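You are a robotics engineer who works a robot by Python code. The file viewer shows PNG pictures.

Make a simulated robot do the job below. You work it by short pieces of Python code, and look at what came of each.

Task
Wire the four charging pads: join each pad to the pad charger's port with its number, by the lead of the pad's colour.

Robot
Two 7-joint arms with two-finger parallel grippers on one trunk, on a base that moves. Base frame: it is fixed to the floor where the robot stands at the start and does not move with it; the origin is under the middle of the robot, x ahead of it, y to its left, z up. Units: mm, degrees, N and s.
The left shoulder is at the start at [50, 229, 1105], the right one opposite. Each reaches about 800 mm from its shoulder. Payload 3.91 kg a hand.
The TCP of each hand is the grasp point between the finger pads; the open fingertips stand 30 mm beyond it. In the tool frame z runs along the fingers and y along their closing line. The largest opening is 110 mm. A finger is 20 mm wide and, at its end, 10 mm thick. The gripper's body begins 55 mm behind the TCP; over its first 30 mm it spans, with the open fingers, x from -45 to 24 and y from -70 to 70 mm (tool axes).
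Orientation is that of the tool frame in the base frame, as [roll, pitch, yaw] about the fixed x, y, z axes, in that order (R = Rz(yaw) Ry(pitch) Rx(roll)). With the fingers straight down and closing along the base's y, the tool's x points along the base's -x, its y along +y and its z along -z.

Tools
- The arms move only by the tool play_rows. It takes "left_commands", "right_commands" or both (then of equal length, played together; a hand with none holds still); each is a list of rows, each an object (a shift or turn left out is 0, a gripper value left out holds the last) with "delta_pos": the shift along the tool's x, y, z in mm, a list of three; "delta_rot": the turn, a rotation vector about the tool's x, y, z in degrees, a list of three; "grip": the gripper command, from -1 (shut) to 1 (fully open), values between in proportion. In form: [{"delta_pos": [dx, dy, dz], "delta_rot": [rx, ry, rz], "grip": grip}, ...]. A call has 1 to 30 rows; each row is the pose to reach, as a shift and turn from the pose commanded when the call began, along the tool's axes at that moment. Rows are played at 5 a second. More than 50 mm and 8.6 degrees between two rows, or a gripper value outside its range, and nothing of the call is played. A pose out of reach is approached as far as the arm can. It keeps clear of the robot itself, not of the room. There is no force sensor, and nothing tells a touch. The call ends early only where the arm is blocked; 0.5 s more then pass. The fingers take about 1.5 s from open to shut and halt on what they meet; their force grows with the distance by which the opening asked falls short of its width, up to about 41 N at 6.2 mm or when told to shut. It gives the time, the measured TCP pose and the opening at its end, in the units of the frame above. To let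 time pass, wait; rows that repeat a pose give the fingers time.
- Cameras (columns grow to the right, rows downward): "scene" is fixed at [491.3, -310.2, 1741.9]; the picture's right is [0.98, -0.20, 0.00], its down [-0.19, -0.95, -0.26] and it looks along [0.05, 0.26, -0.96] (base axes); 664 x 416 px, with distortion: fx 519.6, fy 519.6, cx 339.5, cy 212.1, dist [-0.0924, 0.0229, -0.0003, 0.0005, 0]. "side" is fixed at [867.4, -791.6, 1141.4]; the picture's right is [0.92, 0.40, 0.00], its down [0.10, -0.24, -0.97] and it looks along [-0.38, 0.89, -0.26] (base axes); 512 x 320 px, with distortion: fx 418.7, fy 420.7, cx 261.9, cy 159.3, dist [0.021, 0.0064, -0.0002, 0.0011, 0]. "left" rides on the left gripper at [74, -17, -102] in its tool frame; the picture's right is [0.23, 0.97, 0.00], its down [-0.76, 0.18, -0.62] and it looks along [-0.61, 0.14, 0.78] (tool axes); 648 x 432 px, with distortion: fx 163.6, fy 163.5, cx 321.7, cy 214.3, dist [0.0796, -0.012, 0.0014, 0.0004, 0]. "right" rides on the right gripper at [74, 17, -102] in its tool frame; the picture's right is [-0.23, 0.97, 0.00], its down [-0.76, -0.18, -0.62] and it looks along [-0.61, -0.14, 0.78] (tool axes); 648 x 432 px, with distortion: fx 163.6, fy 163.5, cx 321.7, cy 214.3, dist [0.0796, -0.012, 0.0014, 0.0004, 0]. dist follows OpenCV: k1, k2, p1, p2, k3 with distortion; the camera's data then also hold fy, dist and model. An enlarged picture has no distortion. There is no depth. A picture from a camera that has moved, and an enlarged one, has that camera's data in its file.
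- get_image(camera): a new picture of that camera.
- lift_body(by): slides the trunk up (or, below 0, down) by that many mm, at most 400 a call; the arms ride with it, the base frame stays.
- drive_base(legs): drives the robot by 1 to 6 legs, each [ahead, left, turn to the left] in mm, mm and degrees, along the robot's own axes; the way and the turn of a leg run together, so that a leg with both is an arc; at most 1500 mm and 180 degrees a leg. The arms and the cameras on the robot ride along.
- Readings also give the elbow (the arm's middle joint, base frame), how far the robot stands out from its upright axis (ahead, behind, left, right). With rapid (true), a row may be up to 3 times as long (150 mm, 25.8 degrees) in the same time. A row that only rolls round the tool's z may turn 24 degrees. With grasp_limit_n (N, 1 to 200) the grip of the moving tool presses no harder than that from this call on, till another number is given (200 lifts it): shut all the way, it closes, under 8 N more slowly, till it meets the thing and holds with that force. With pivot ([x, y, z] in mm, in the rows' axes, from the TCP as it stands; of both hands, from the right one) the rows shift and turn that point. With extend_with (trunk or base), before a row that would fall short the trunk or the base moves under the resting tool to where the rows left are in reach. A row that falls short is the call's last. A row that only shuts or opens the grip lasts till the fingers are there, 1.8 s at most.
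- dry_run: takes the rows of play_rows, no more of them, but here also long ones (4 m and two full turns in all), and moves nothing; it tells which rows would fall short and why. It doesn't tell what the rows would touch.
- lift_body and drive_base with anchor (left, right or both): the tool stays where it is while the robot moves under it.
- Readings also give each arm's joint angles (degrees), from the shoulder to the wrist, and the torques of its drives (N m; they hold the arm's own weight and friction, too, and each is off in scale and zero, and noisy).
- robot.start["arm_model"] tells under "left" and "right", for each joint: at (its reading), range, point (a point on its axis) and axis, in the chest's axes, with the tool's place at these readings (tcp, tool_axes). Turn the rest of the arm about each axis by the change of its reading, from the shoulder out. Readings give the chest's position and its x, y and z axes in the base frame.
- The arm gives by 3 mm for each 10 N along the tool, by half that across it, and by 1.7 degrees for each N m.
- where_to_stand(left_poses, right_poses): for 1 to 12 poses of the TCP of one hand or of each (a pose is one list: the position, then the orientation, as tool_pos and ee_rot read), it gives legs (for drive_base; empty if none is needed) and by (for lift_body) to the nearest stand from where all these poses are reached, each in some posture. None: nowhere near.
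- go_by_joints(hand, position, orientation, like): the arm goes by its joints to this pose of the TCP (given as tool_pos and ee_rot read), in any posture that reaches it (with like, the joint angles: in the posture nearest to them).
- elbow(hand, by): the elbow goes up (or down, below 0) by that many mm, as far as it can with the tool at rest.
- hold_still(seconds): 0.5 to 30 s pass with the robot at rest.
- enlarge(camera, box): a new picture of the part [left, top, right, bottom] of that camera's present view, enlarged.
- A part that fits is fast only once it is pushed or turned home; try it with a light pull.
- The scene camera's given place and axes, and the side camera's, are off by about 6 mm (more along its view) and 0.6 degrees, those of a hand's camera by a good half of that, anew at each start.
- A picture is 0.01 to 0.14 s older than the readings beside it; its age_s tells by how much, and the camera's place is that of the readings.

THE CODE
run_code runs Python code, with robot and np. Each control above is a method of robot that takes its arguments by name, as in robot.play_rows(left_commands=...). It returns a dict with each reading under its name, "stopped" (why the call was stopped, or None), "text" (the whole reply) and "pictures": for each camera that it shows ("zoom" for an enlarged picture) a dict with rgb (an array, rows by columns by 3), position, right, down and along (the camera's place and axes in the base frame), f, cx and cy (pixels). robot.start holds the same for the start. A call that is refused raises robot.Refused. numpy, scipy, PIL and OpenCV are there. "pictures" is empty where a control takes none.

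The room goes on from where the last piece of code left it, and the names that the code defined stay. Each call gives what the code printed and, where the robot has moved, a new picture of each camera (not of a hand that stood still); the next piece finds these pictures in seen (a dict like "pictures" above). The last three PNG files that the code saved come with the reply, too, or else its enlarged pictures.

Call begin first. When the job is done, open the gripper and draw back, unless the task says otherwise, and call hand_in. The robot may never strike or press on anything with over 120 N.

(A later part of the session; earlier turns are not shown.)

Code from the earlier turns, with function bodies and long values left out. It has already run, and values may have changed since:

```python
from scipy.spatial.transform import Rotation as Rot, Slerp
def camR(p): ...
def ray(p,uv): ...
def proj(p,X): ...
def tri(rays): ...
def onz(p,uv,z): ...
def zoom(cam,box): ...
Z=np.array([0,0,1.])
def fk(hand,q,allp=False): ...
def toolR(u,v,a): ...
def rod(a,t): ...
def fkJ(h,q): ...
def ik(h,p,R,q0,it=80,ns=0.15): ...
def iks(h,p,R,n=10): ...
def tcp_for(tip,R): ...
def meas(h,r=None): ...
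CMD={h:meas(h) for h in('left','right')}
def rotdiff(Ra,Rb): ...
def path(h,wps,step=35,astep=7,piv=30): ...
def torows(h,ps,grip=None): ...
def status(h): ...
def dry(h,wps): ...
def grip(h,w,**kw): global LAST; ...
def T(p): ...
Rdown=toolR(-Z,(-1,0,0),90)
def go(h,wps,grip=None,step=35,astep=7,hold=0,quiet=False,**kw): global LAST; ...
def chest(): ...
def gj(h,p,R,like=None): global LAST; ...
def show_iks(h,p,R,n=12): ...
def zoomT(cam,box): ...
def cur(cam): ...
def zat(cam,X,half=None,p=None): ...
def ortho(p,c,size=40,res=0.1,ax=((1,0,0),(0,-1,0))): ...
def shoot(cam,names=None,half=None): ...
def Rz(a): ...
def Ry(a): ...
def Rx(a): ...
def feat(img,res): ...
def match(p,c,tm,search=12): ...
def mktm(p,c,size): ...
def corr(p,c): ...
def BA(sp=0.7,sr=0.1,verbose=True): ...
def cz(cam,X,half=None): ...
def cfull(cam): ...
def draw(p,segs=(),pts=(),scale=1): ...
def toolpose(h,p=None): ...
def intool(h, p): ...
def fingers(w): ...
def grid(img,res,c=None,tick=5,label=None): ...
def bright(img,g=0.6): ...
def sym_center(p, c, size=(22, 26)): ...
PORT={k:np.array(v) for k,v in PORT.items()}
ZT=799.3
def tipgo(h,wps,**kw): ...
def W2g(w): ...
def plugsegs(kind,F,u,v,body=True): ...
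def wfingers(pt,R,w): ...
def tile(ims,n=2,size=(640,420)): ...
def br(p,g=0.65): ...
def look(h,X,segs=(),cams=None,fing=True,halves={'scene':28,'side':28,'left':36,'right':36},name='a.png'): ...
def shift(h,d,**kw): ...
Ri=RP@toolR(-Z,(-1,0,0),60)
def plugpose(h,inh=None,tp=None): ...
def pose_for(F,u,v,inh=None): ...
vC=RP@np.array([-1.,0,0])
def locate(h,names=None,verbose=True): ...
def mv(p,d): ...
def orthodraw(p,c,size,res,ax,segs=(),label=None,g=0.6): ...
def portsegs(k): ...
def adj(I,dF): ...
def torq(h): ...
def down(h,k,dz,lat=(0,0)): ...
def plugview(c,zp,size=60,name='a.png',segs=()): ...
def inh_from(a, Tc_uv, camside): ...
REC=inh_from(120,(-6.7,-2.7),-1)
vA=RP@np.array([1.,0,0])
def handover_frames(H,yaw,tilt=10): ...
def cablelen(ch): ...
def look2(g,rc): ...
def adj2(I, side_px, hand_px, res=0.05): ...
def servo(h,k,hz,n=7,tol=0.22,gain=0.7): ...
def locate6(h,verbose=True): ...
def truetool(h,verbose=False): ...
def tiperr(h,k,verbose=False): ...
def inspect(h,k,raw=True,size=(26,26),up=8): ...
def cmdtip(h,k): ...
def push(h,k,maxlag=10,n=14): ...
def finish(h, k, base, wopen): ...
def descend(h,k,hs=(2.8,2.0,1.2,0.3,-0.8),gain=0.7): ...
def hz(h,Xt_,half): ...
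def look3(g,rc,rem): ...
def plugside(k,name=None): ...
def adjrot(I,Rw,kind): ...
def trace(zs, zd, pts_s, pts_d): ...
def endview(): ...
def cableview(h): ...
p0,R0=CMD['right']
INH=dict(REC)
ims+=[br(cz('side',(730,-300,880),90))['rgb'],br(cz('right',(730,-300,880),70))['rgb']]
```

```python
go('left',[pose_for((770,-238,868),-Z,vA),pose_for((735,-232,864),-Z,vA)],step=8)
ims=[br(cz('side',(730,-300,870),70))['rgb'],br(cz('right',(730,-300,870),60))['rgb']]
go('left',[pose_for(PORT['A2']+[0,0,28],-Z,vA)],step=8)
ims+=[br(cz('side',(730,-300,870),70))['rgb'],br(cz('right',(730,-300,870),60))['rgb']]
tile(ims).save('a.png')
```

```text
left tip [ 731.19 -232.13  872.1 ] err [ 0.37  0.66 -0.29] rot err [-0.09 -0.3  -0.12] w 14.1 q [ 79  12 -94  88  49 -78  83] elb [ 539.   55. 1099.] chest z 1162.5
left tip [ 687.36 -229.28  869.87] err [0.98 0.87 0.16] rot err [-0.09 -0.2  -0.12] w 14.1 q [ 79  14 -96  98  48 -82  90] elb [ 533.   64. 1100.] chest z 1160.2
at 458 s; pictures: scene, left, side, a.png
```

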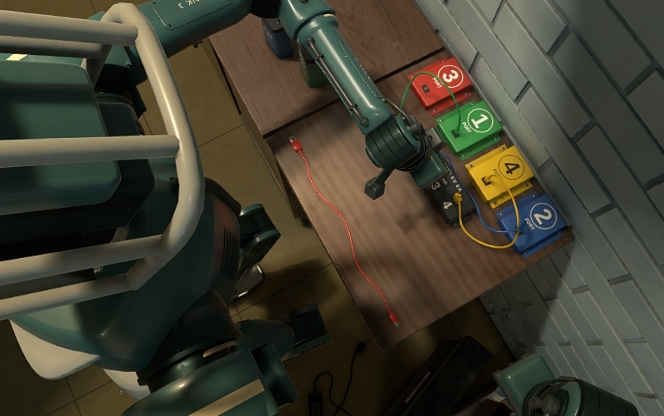

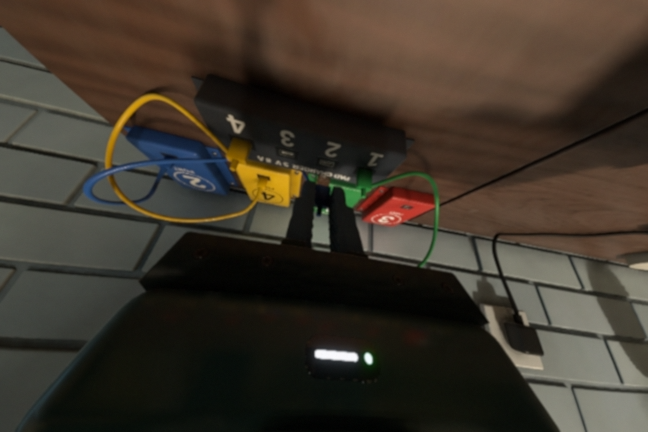

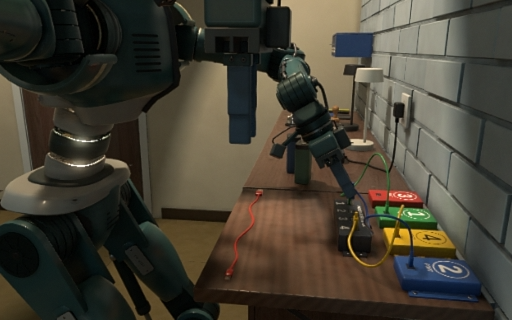

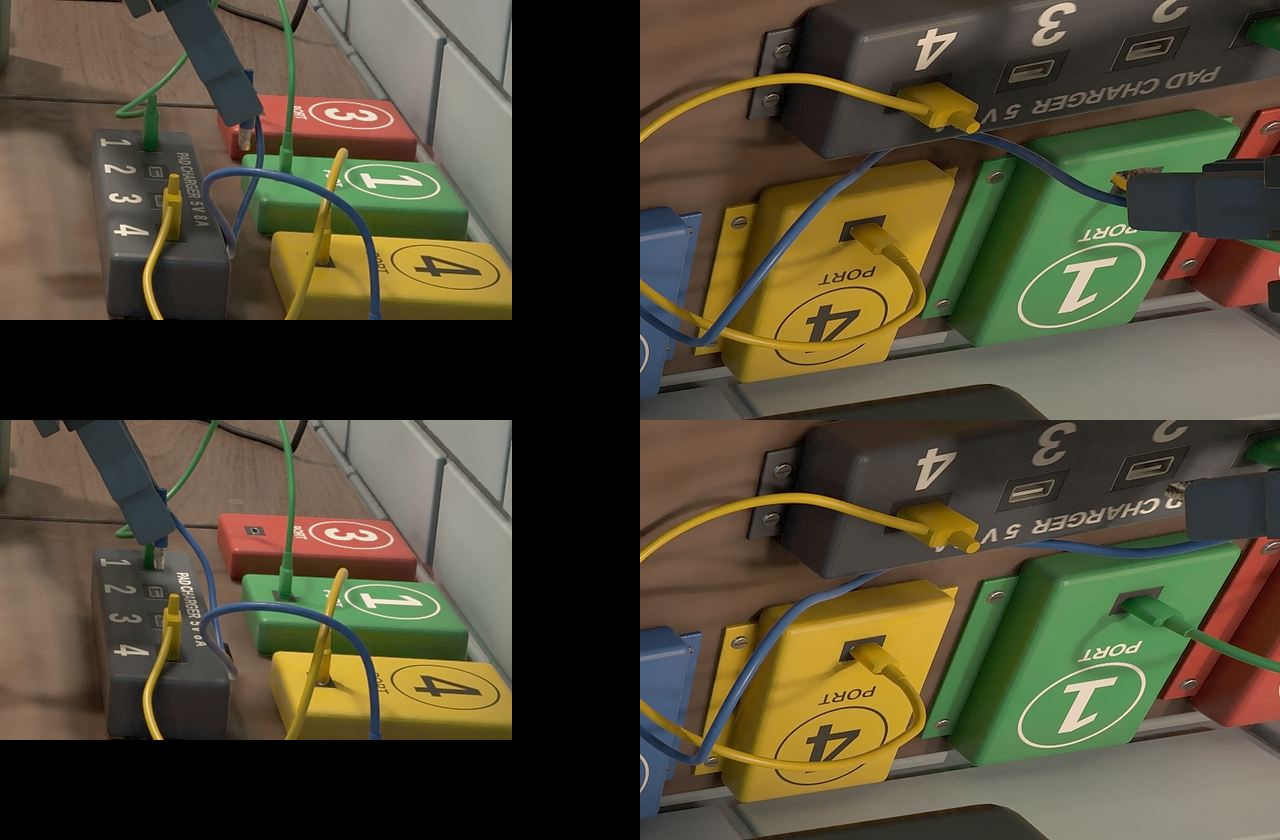

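```python
go('left',[pose_for(PORT['A2']+[-0.5,1.3,17],-Z,vA)],step=5,hold=2)
I=inspect('left','A2',size=(26,32),up=11)
```

```text
left tip [ 687.16 -228.17  858.97] err [1.29 0.67 0.26] rot err [-0.09 -0.2  -0.12] w 14.1 q [ 78  14 -97  98  47 -81  90] elb [ 534.   66. 1092.] chest z 1160.2
loc [-0.21 -1.21 -0.04  0.05 -0.06  0.01] [('D1', 0.01), ('D2', 0.03), ('D3', 0.01), ('D4', 0.02), ('Pr', 0.02), ('Pb', 0.01), ('Nr', 0.01), ('Ny', 0.06), ('Nb', 0.03), ('T1', 0.0), ('T2', 0.02), ('T4', 0.08)]
model tip - port [0.92 0.65 4.15] u [0.002, -0.001, -1.0] v [1.0, 0.005, 0.002]
at 459 s; pictures: scene, left, side, a.png
```

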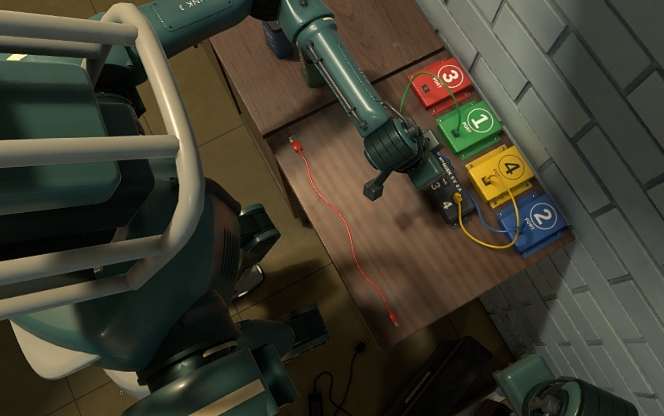

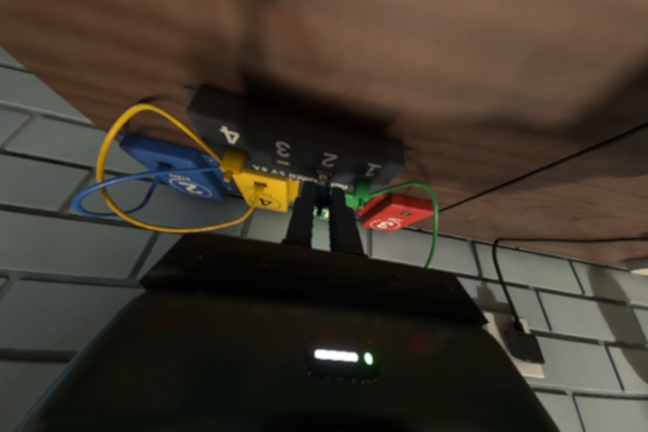

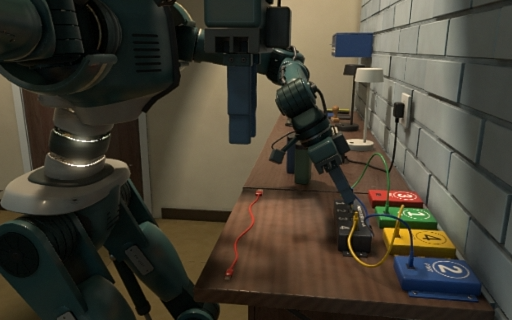

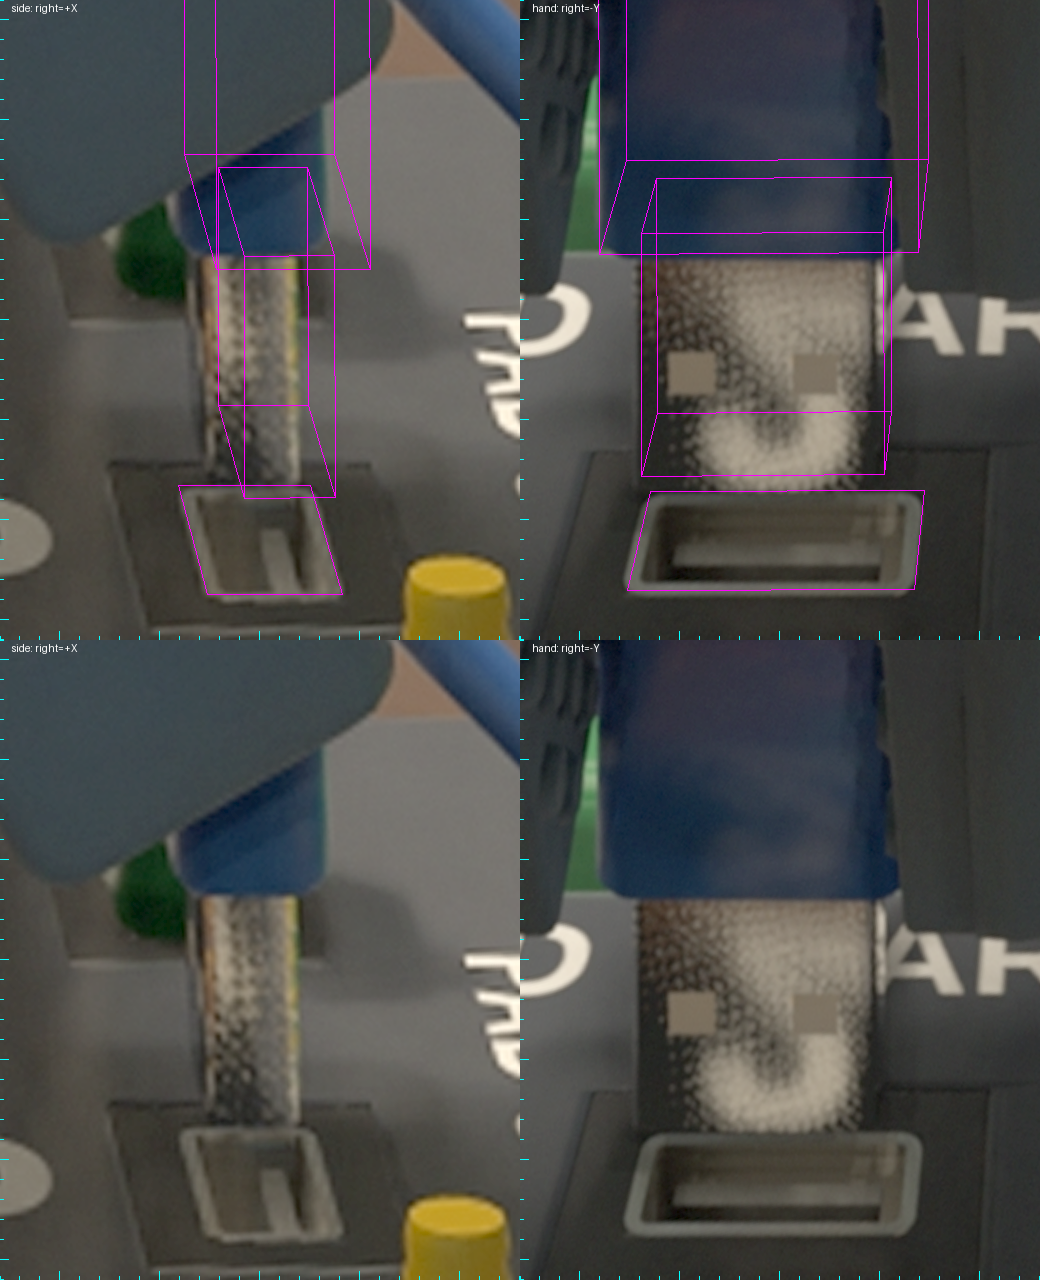

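```python
adj2(I,(-37,-14),(-4.5,12));adjrot(I,Ry(-0.5),'A')
go('left',[pose_for(PORT['A2']+[-1.4,0.7,17],-Z,vA)],step=6,hold=2)
e=descend('left','A2',hs=(2.6,1.7,0.9,0.1,-1.0))
I=inspect('left','A2',raw=False)
```

```text
dF [-1.85 -0.02  0.71] resid [-0.  0. -0. -0.]
left tip [ 688.78 -228.44  857.84] err [ 1.79  0.8  -0.18] rot err [ 0.17 -0.2   0.13] w 14.1 q [ 78  13 -97  97  47 -81  90] elb [ 537.   65. 1094.] chest z 1160.2
[-0.1   0.29  3.87] [12.38 -0.17  5.07  1.41 -0.52  0.09  0.05]
tip [-0.12 -0.8   2.68] cmd tip [-1.33  0.49  3.73] diff [ 1.21 -1.29 -1.05] rot [ 0.18 -0.23 -0.05] tq [13.03  0.03  4.91  1.29 -0.53  0.07  0.05] w 14.1
tip [0.35 0.04 1.66] cmd tip [-1.24  1.05  2.75] diff [ 1.59 -1.01 -1.09] rot [ 0.2  -0.21 -0.03] tq [12.34  0.8   4.99  1.66 -0.64  0.    0.05] w 14.1
tip [-0.57  0.59  0.53] cmd tip [-1.49  1.03  1.99] diff [ 0.92 -0.43 -1.46] rot [ 0.17 -0.08 -0.01] tq [12.8   0.73  4.76  1.31 -0.59  0.05  0.02] w 14.1
tip [0.35 0.19 0.53] cmd tip [-1.09  0.61  1.56] diff [ 1.44 -0.42 -1.03] rot [ 0.17 -0.13  0.05] tq [12.45  0.3   4.79  1.59 -0.57  0.1   0.11] w 14.1
tip [-0.03 -0.56 -0.07] cmd tip [-1.33  0.48  0.03] diff [ 1.3  -1.03 -0.11] rot [ 0.13 -0.31 -0.1 ] tq [11.23  0.92  3.88  1.17 -0.31  0.17  0.04] w 14.1
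loc [ 0.54 -1.02 -0.23  0.03  0.1  -0.03] [('D1', 0.01), ('D2', 0.01), ('D3', 0.02), ('D4', 0.01), ('Pr', 0.02), ('Pb', 0.01), ('Nr', 0.01), ('Ny', 0.06), ('Nb', 0.04), ('T1', 0.01), ('T2', 0.01)]
model tip - port [-0.03 -0.56 -0.07] u [0.005, 0.002, -1.0] v [1.0, 0.005, 0.005]
at 464 s; pictures: scene, left, side, a.png
```

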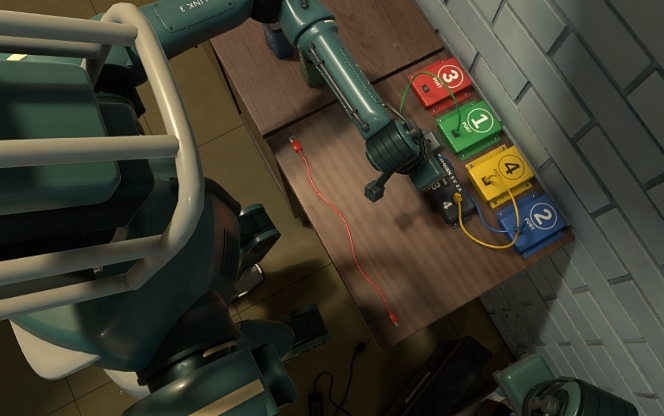

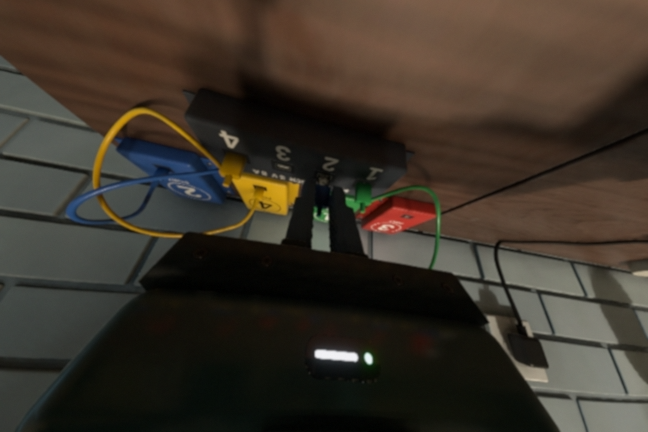

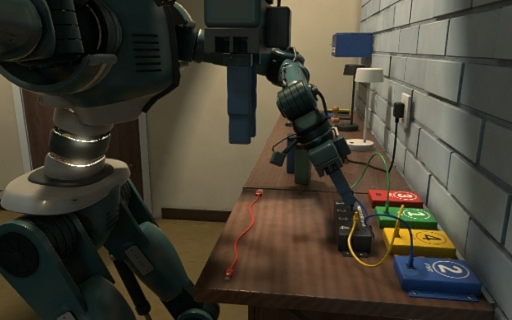

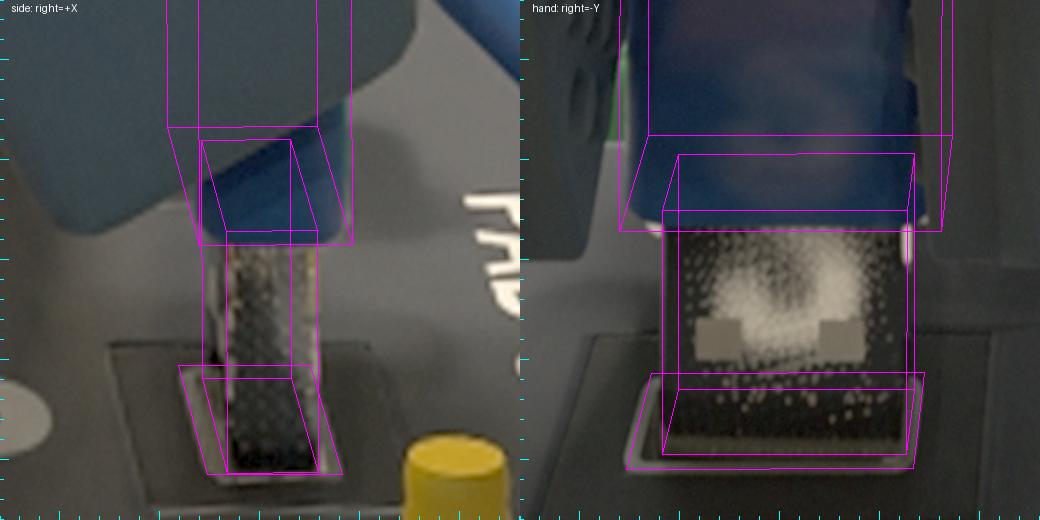

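```python
e=down('left','A2',1.0,(0,0.6))
e=down('left','A2',1.5)
if e[2]<-0.9:
    e=push('left','A2',8.0)
I=inspect('left','A2',raw=True)
```

```text
tip [-0.1  -0.07 -1.97] cmd tip [-1.33  1.08 -0.97] diff [ 1.23 -1.14 -1.01] rot [ 0.18 -0.15  0.02] tq [12.13  0.53  4.99  1.5  -0.42  0.16  0.03] w 14.1
tip [-0.09 -0.08 -2.88] cmd tip [-1.33  1.08 -2.47] diff [ 1.25 -1.15 -0.42] rot [ 0.2  -0.35  0.01] tq [11.11 -0.23  3.76  1.59 -0.29  0.14  0.08] w 14.1
tip [-0.09 -0.08 -3.41] cmd tip [-1.28  1.08 -4.47] diff [ 1.19 -1.15  1.06] rot [ 0.13 -0.36 -0.08] tq [11.03 -0.07  4.05  1.28 -0.15  0.22  0.06] w 14.1
tip [-0.09 -0.09 -5.56] cmd tip [-1.23  1.08 -6.47] diff [ 1.15 -1.16  0.91] rot [ 0.16 -0.23  0.14] tq [11.18 -0.21  3.95  0.89 -0.47  0.42  0.01] w 14.1
tip [-0.07 -0.09 -6.38] cmd tip [-1.18  1.08 -8.47] diff [ 1.11 -1.17  2.08] rot [ 0.08 -0.29 -0.01] tq [10.56  0.88  3.17  0.38 -0.46  0.34  0.02] w 14.1
tip [-0.08 -0.1  -6.93] cmd tip [ -1.13   1.08 -10.47] diff [ 1.06 -1.17  3.54] rot [-0.24 -0.41 -0.03] tq [8.36 0.21 2.56 0.58 0.2  0.44 0.04] w 14.1
tip [-0.06 -0.1  -7.92] cmd tip [ -1.08   1.08 -12.47] diff [ 1.02 -1.18  4.54] rot [-0.2  -0.17 -0.01] tq [ 7.88  0.48  2.14 -0.13 -0.07  0.55  0.07] w 14.1
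tip [ -0.02  -0.09 -10.55] cmd tip [ -1.03   1.08 -14.47] diff [ 1.02 -1.17  3.91] rot [-0.18 -0.05 -0.03] tq [ 9.02  0.87  2.   -0.46 -0.24  0.49  0.04] w 14.1
tip [ -0.02  -0.1  -12.14] cmd tip [ -0.98   1.08 -16.47] diff [ 0.96 -1.17  4.33] rot [-0.2  -0.25  0.03] tq [ 8.91  0.96  1.71 -0.05 -0.17  0.44  0.09] w 14.1
tip [  0.    -0.11 -12.17] cmd tip [ -0.93   1.08 -18.47] diff [ 0.93 -1.18  6.29] rot [-0.19 -0.32  0.04] tq [ 8.25  0.85  1.34 -0.07 -0.11  0.59  0.07] w 14.1
tip [  0.03  -0.12 -12.25] cmd tip [ -0.88   1.08 -20.47] diff [ 0.91 -1.19  8.21] rot [-0.25 -0.69  0.04] tq [ 6.09  1.07  0.27 -0.34  0.33  0.77  0.02] w 14.1
loc [ 0.31 -1.04  0.42  0.13  0.05  0.04] [('D1', 0.02), ('D2', 0.01), ('D3', 0.01), ('D4', 0.01), ('Pr', 0.02), ('Pb', 0.01), ('Nr', 0.0), ('Ny', 0.06), ('Nb', 0.04), ('T1', 0.04), ('T2', 0.02)]
model tip - port [  0.03  -0.12 -12.26] u [0.01, -0.004, -1.0] v [1.0, 0.006, 0.01]
at 476 s; pictures: scene, left, side, a.png
```

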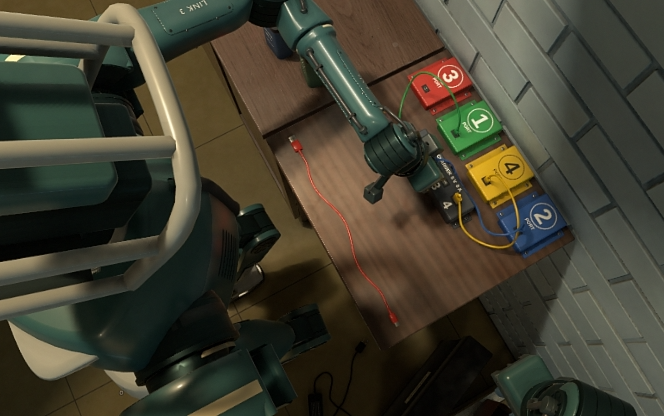

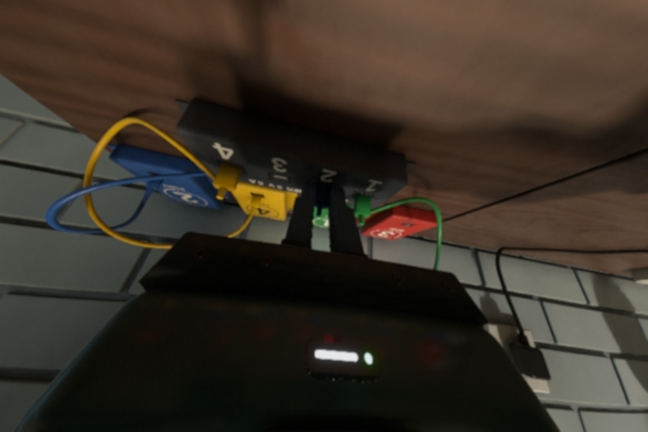

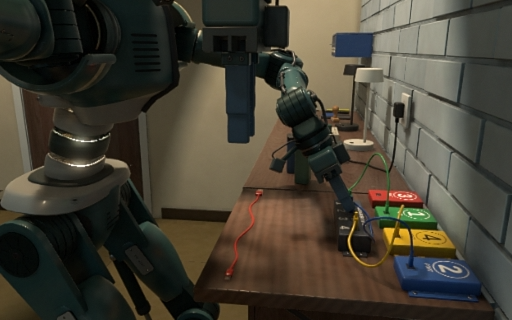

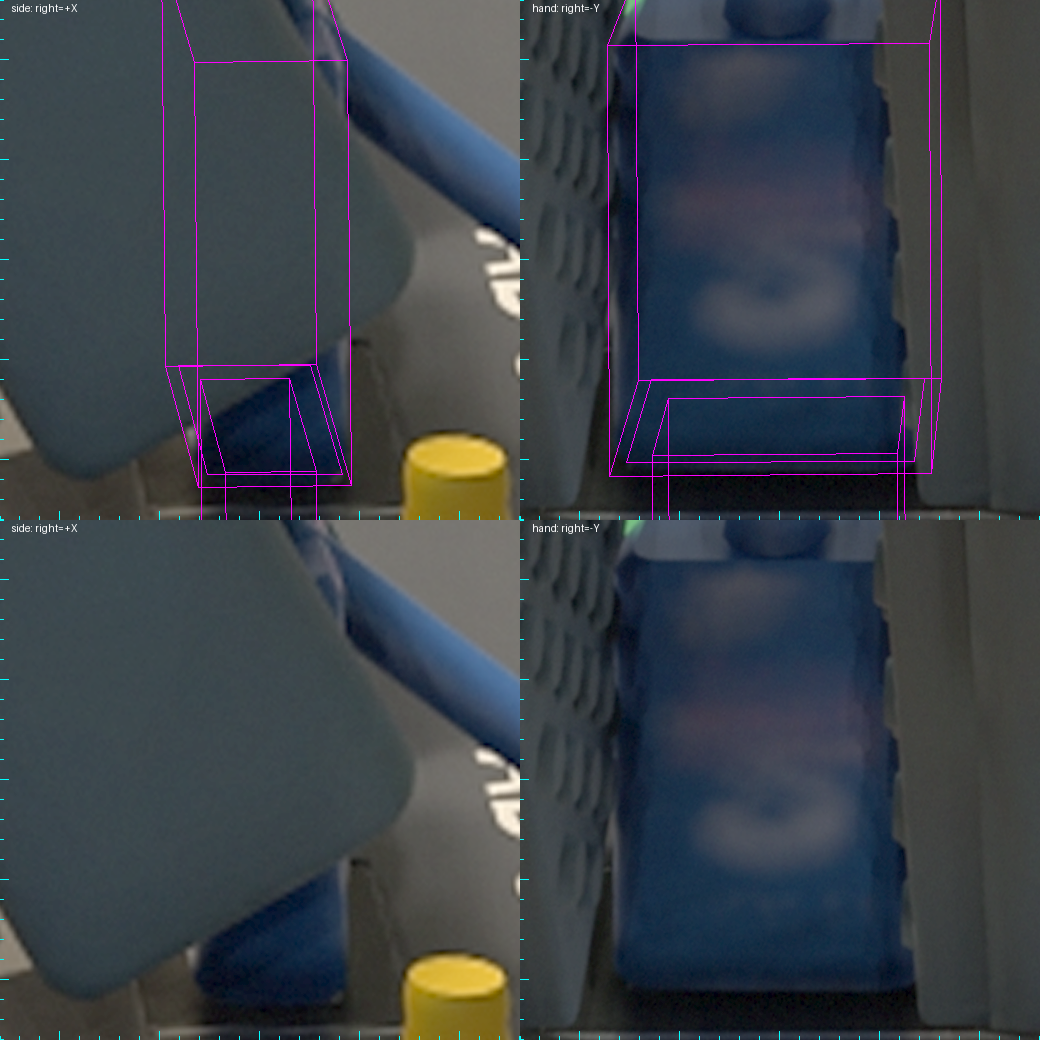

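```python
finish('left','A2',-1.1,23)
shift('left',(-22,0,16),step=8,quiet=True)
shift('left',(-50,0,70),step=20,quiet=True)
p0,R0=CMD['left']
go('left',[(p0+[-30,80,100],R0),((560,100,1060),Rdown)])
zs_=cz('scene',(720,-130,870),70);zd_=cz('side',(720,-130,870),55)
tile([br(zs_)['rgb'],br(zd_)['rgb'],br(cz('scene',(720,-300,850),90))['rgb'],br(cz('left',(720,-130,870),70))['rgb']],2,(664,432)).save('a.png')
```

```text
tip [ -0.02  -0.1  -12.25] cmd tip [ -1.18   1.08 -11.15] diff [ 1.16 -1.17 -1.09] rot [-0.19  0.11 -0.05] tq [12.92  0.15  4.38  0.89 -0.42 -0.21  0.06] w 14.1
tip [ -0.05  -0.09 -12.17] cmd tip [-1.18  1.08 -8.15] diff [ 1.13 -1.16 -4.02] rot [-0.22  0.66 -0.16] tq [16.47  1.12  7.21  0.5  -1.74 -0.28  0.  ] w 14.1
tip [  0.01  -0.11 -12.17] cmd tip [ -0.88   1.08 -16.65] diff [ 0.89 -1.18  4.49] rot [-0.2   0.09  0.03] tq [10.79  1.3   3.21 -0.32 -0.66  0.41 -0.02] w 14.1
tip [ -0.03  -0.1  -12.16] cmd tip [ -1.18   1.08 -11.35] diff [ 1.15 -1.17 -0.8 ] rot [-0.2   0.18  0.03] tq [12.86  0.28  5.37  0.82 -0.78  0.15 -0.01] w 14.1
left width 23.4 None
left tip [ 558.95  100.19 1029.9 ] err [-1.1   0.29 -0.1 ] rot err [-0.2 -0.1 -0. ] w 23.4 q [  90   72  -72  118   98 -105   48] elb [ 350.  302. 1168.] chest z 1161.8
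at 490 s; pictures: scene, left, side, a.png
```

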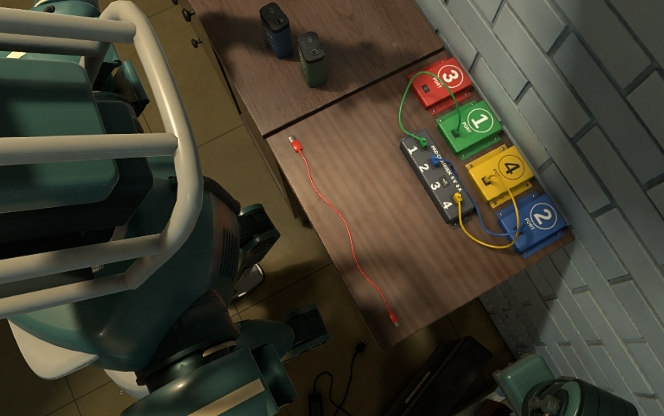

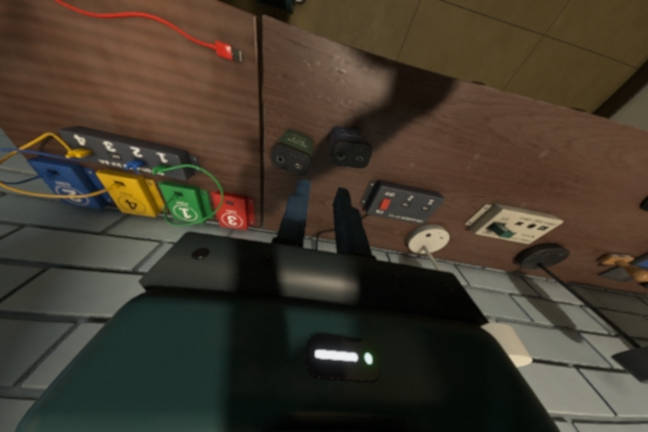

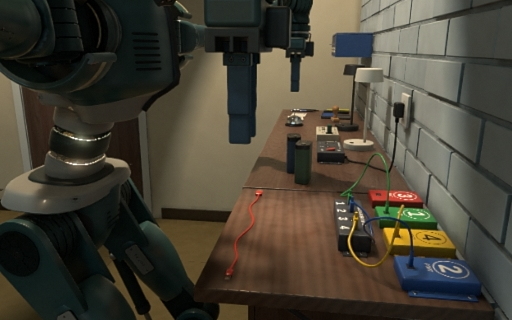

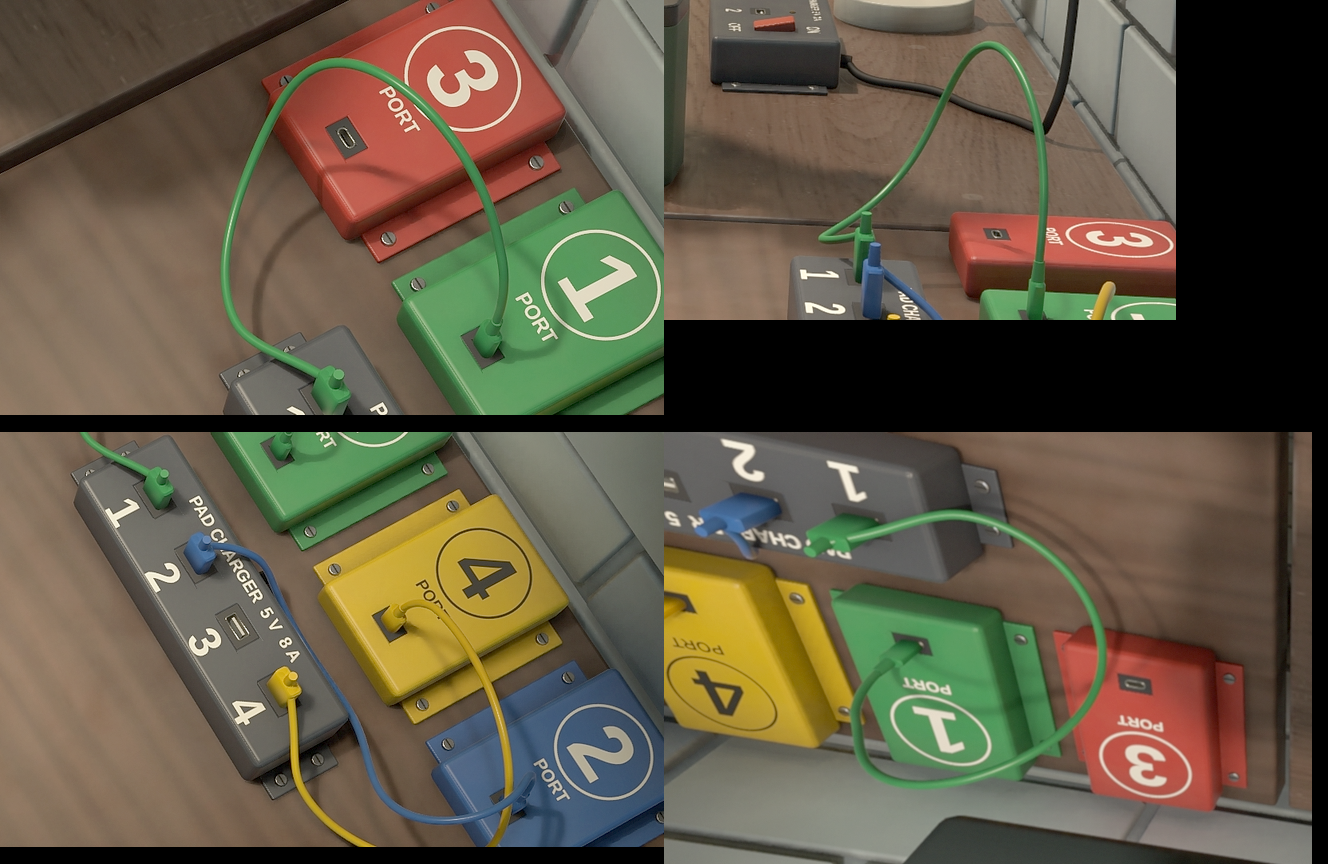

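```python
zl_=cz('left',(720,-130,870),70)
ps_=[(310,372),(250,340),(226,280),(234,210),(258,145),(290,85),(335,62),(400,88),(460,150),(495,215),(503,280),(493,325)]
pl_=[(190,108),(240,92),(280,83),(330,92),(390,135),(425,180),(438,220),(428,265),(395,305),(330,340),(260,355),(215,340),(196,295),(203,250),(230,228)]
pd_=[(190,232),(157,238),(165,226),(210,192),(250,145),(280,90),(300,57),(323,45),(345,58),(368,105),(380,170),(379,220),(375,260)]
def trace3(zs,zd,z3,pts_s,pts_d,pts_3):
    dens=lambda P:np.vstack([np.linspace(P[i],P[i+1],20) for i in range(len(P)-1)])
    D,Q=dens(np.array(pts_d,float)),dens(np.array(pts_3,float));out=[]
    for p in pts_s:
        o,d=ray(zs,p);X=o+d*((np.arange(805,960.)-o[2])/d[2])[:,None]
        e=np.linalg.norm(proj(zd,X)[:,None]-D,axis=2).min(1)+np.linalg.norm(proj(z3,X)[:,None]-Q,axis=2).min(1)
        out.append(np.r_[X[e.argmin()],e.min()])
    return np.round(np.array(out))
GL=trace3(zs_,zd_,zl_,ps_,pd_,pl_);print(GL)
rC_front=np.array([490.3,-446.1,ZT+3]);ur=np.array([np.sin(np.radians(0.5)),-1.,0]);ur/=np.linalg.norm(ur)
c=plugview(rC_front-5*ur,805.3,segs=plugsegs('C',rC_front,ur,Z))
Rg=toolR(ur,Z,60);show_iks('left',tcp_for(rC_front-6.2*ur+[0,0,6],Rg),Rg)
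```

```text
[[ 685. -179.  850.    5.]
 [ 675. -153.  839.    1.]
 [ 681. -124.  835.    1.]
 [ 698. -100.  840.    2.]
 [ 716.  -85.  854.    5.]
 [ 730.  -80.  882.    2.]
 [ 739.  -91.  908.    4.]
 [ 750. -117.  921.    3.]
 [ 760. -147.  913.    4.]
 [ 766. -170.  893.    7.]
 [ 765. -188.  870.    3.]
 [ 762. -195.  845.    9.]]
[27, 7, -69, 96, -128, 43, -27] 30 elb [384, 31, 889]
[74, 3, -121, 96, -9, -12, -96] 25 elb [531, 9, 1065]
[8, -4, -48, 96, 44, -60, 133] 18 elb [294, -28, 859]
at 490 s; pictures: a.png
```

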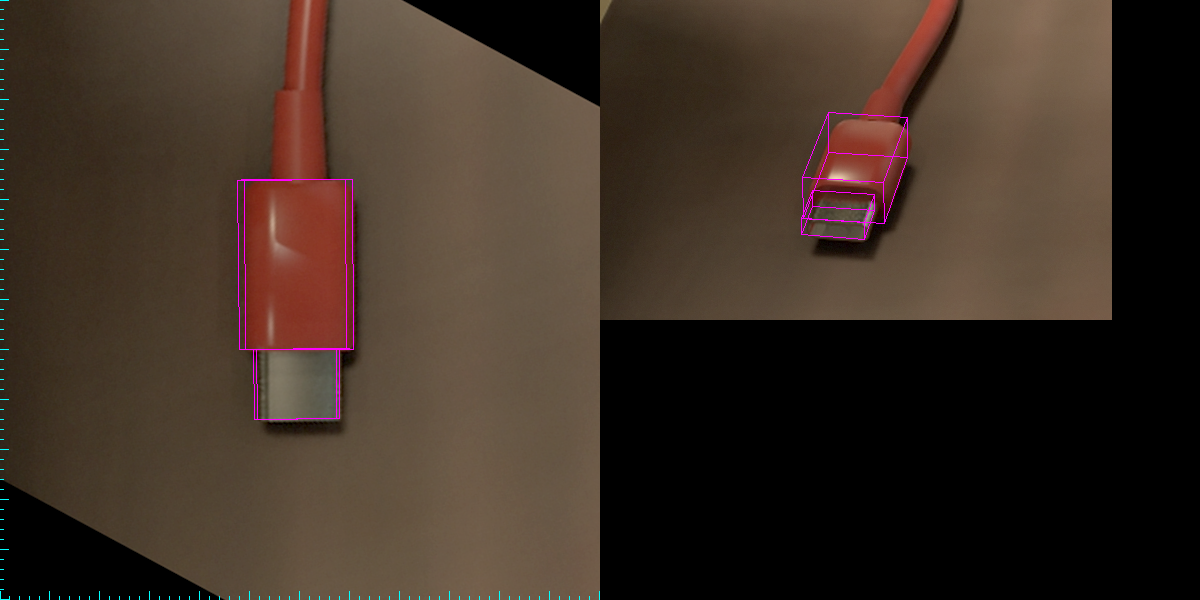

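```python
q,e,m,ps=ik('left',np.array((560,100,1060))-chest(),Rdown,[100,70,-92,113,-83,95,-135]);print(q,e,m)
gj('left',(560,100,1060),Rdown,q)
rC_front=rC_front+[0.3,0,0]
tipg=rC_front-6.4*ur;tipg[2]=ZT+8.8
go('left',[((560,-150,1040),Rdown)],grip=W2g(27),quiet=True)
tipgo('left',[(tipg+[20,30,130],Rg)])
tipgo('left',[(tipg+[0,0,45],Rg)],step=20)
tipgo('left',[(tipg+[0,0,9],Rg)],step=10,hold=2)
Zs=look('left',rC_front-5*ur,plugsegs('C',rC_front,ur,Z))
```

```text
[ 107.35   72.52  -92.43  118.27  -78.62   99.92 -133.36] 1.055380450019127e-13 15.08261701075395
None
left tip [ 560.57  100.13 1029.6 ] err [ 0.52  0.13 -0.4 ] rot err [-0.  -0.1 -0.3] w 23.4 q [ 100   72  -85  118  -80  102 -133] elb [ 342.  303. 1187.] chest z 1163.3
left tip [ 512.14 -409.79  937.35] err [ 1.56 -0.07 -0.8 ] rot err [-0.1   0.1   0.13] w 27.2 q [  64   17  -88  112 -120   34    7] elb [ 508.   81. 1034.] chest z 1164.5
left tip [ 490.31 -439.8   853.6 ] err [-0.27 -0.1   0.5 ] rot err [-0.    0.05  0.11] w 27.2 q [  54   11  -92  102 -132   29    6] elb [484.  50. 982.] chest z 1164.3
left tip [ 490.2  -441.23  816.9 ] err [-0.38 -1.53 -0.2 ] rot err [-0.    0.05  0.11] w 27.2 q [  51   10  -95   97 -132   24    2] elb [473.  51. 970.] chest z 1164.3
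tip by camera pose [ 491.09 -440.7   815.58]
at 504 s; pictures: scene, left, side, a.png
```

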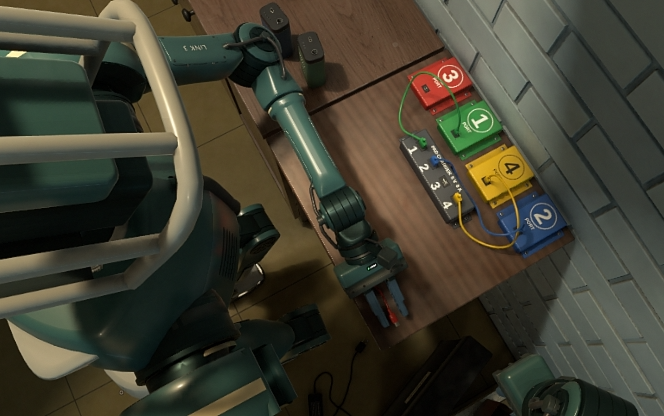

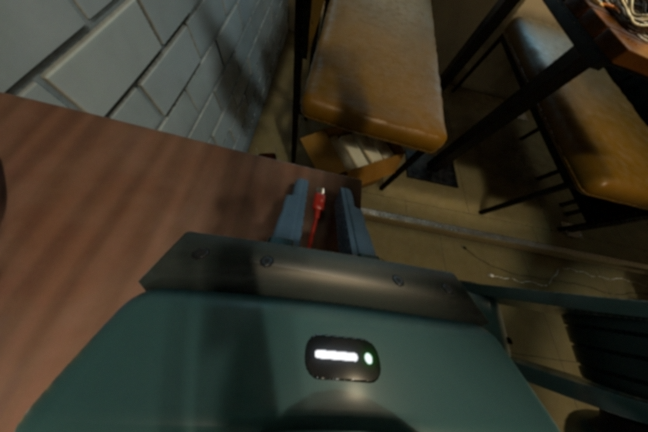

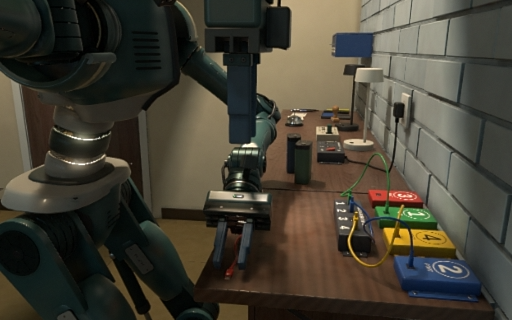

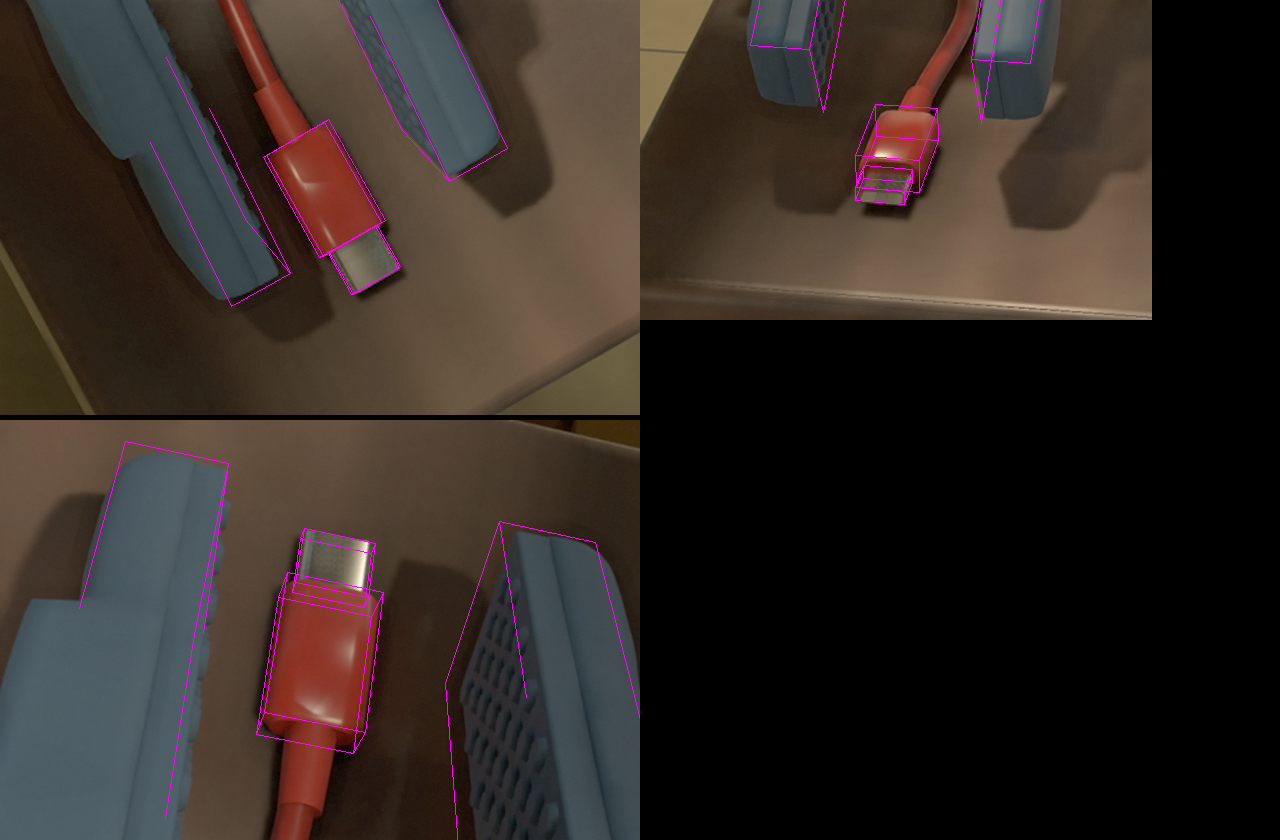

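```python
shift('left',(0,1.2,-8.6),step=4,hold=2)
grip('left',15);grip('left',0)
INH={'F':np.array([-2.3,0.5,38.0]),'u':np.array([0.5,0,0.8660254]),'v':np.array([0.8660254,0,-0.5])}
shift('left',(0,3,22),step=8,hold=1)
F,u_,v_=plugpose('left')
tile([draw(br(hz('left',INH['F'],36)),plugsegs('C',INH['F'],INH['u'],INH['v'])),br(cz('side',F,25))['rgb']]).save('a.png')
```

```text
left tip [ 491.71 -437.92  808.1 ] err [ 1.12  0.58 -0.4 ] rot err [-0.    0.05  0.11] w 27.2 q [  51   11  -95   96 -131   23    2] elb [473.  50. 967.] chest z 1164.3
left width 15.6 None
left width 9.7 None
left tip [ 490.8  -435.36  829.7 ] err [ 0.21  0.14 -0.8 ] rot err [-0.    0.05  0.11] w 9.7 q [  52   12  -93  100 -131   26    3] elb [477.  56. 974.] chest z 1164.3
at 507 s; pictures: scene, left, side, a.png
```

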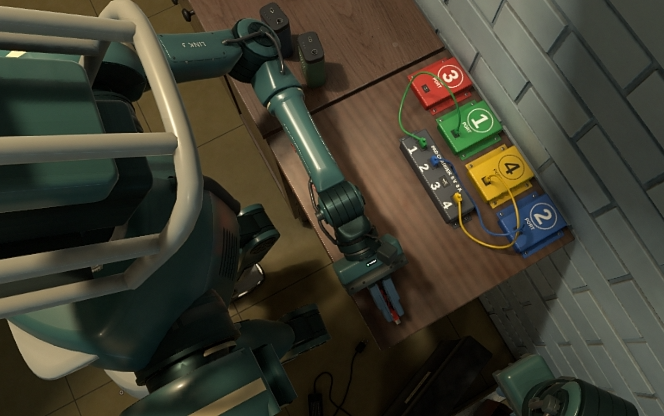

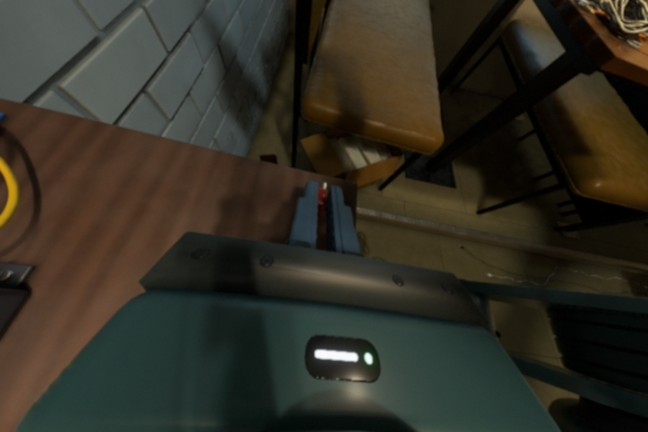

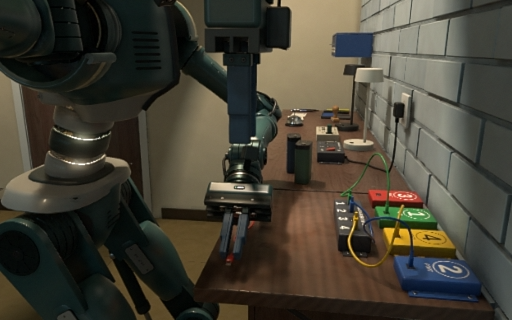

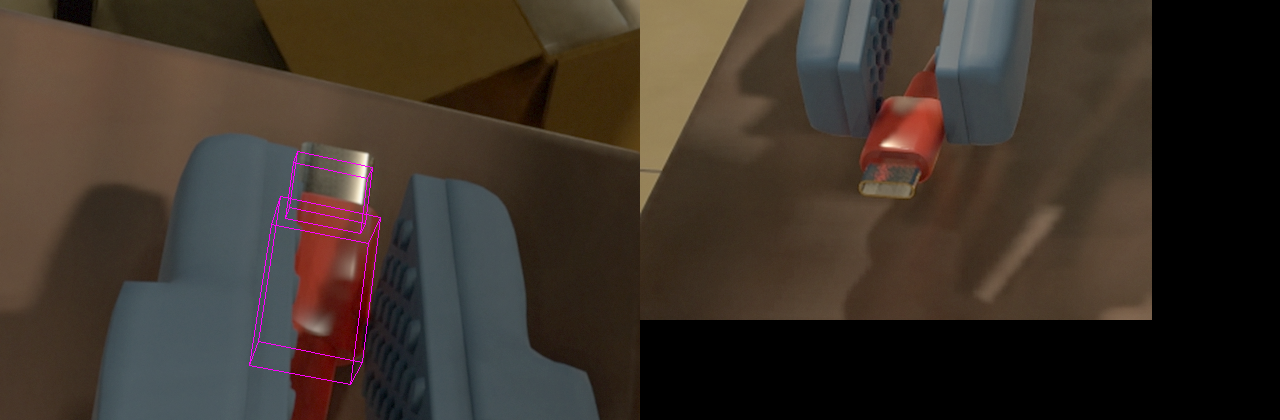

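```python
INH['F']=INH['F']+1.4*INH['u']
Rm=Slerp([0,1],Rot.from_matrix([Rg,Ri]))(0.45).as_matrix()
tipgo('left',[((500,-410,880),Rg),((560,-330,960),Rm)],step=20,astep=5)
go('left',[pose_for((670,-190,1010),-Z,vC),pose_for((745,-40,985),-Z,vC)],step=15,astep=5)
tile([br(cz('side',(660,-60,920),110))['rgb'],br(cz('right',(660,-60,900),80))['rgb']]).save('a.png')
```

```text
left tip [ 557.5  -329.58  959.98] err [-2.53  0.33  0.03] rot err [ 0.19 -0.11 -0.08] w 9.7 q [ 94  15 -96 106 -90  57 -41] elb [ 540.   70. 1181.] chest z 1165.1
left tip [738.93 -39.59 993.37] err [0.01 0.83 1.24] rot err [ 0.26  0.2  -0.02] w 9.7 q [ 110   42 -112  106 -106   65 -111] elb [ 466.  204. 1238.] chest z 1162.6
at 517 s; pictures: scene, left, side, a.png
```

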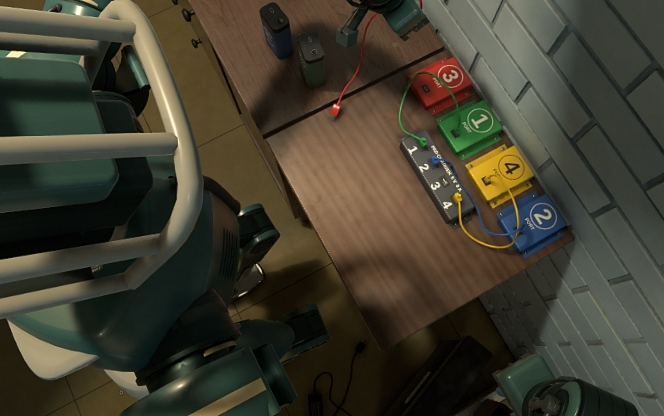

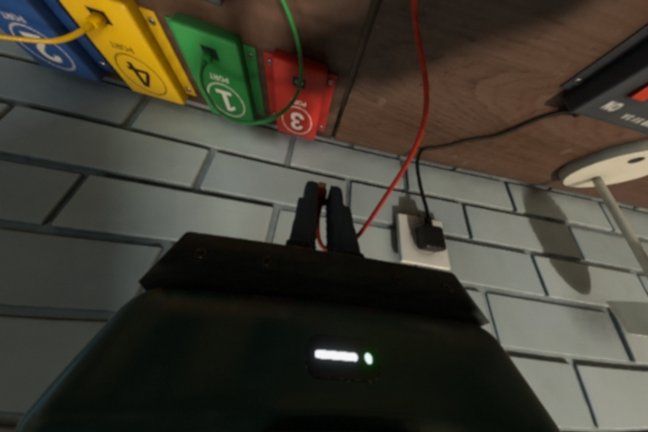

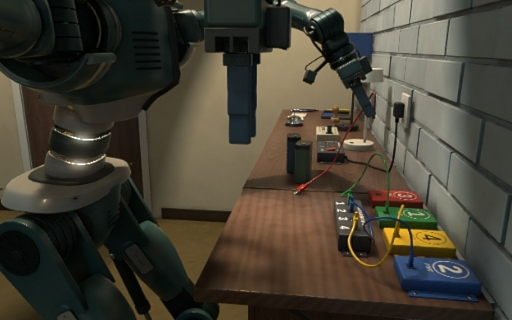

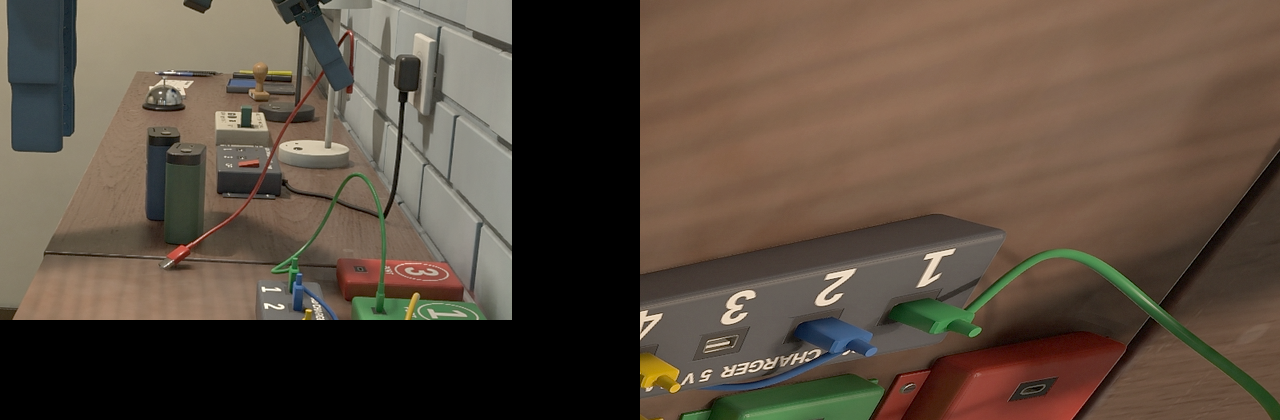

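```python
go('left',[pose_for((760,-28,920),-Z,vC)],step=8,quiet=True)
ims=[br(cz('side',(660,-40,860),80))['rgb']]
go('left',[pose_for((763,-28,850),-Z,vC)],step=8)
ims+=[br(cz('side',(660,-40,860),80))['rgb'],br(cz('scene',(620,-30,820),70))['rgb'],br(cz('left',(750,-90,850),90))['rgb']]
tile(ims).save('a.png')
```

```text
left tip [757.02 -29.2  856.57] err [ 0.1  -0.78 -0.56] rot err [ 0.26  0.2  -0.02] w 9.7 q [  94   39 -118   98 -122   53 -104] elb [ 489.  189. 1176.] chest z 1163.1
at 526 s; pictures: scene, left, side, a.png
```

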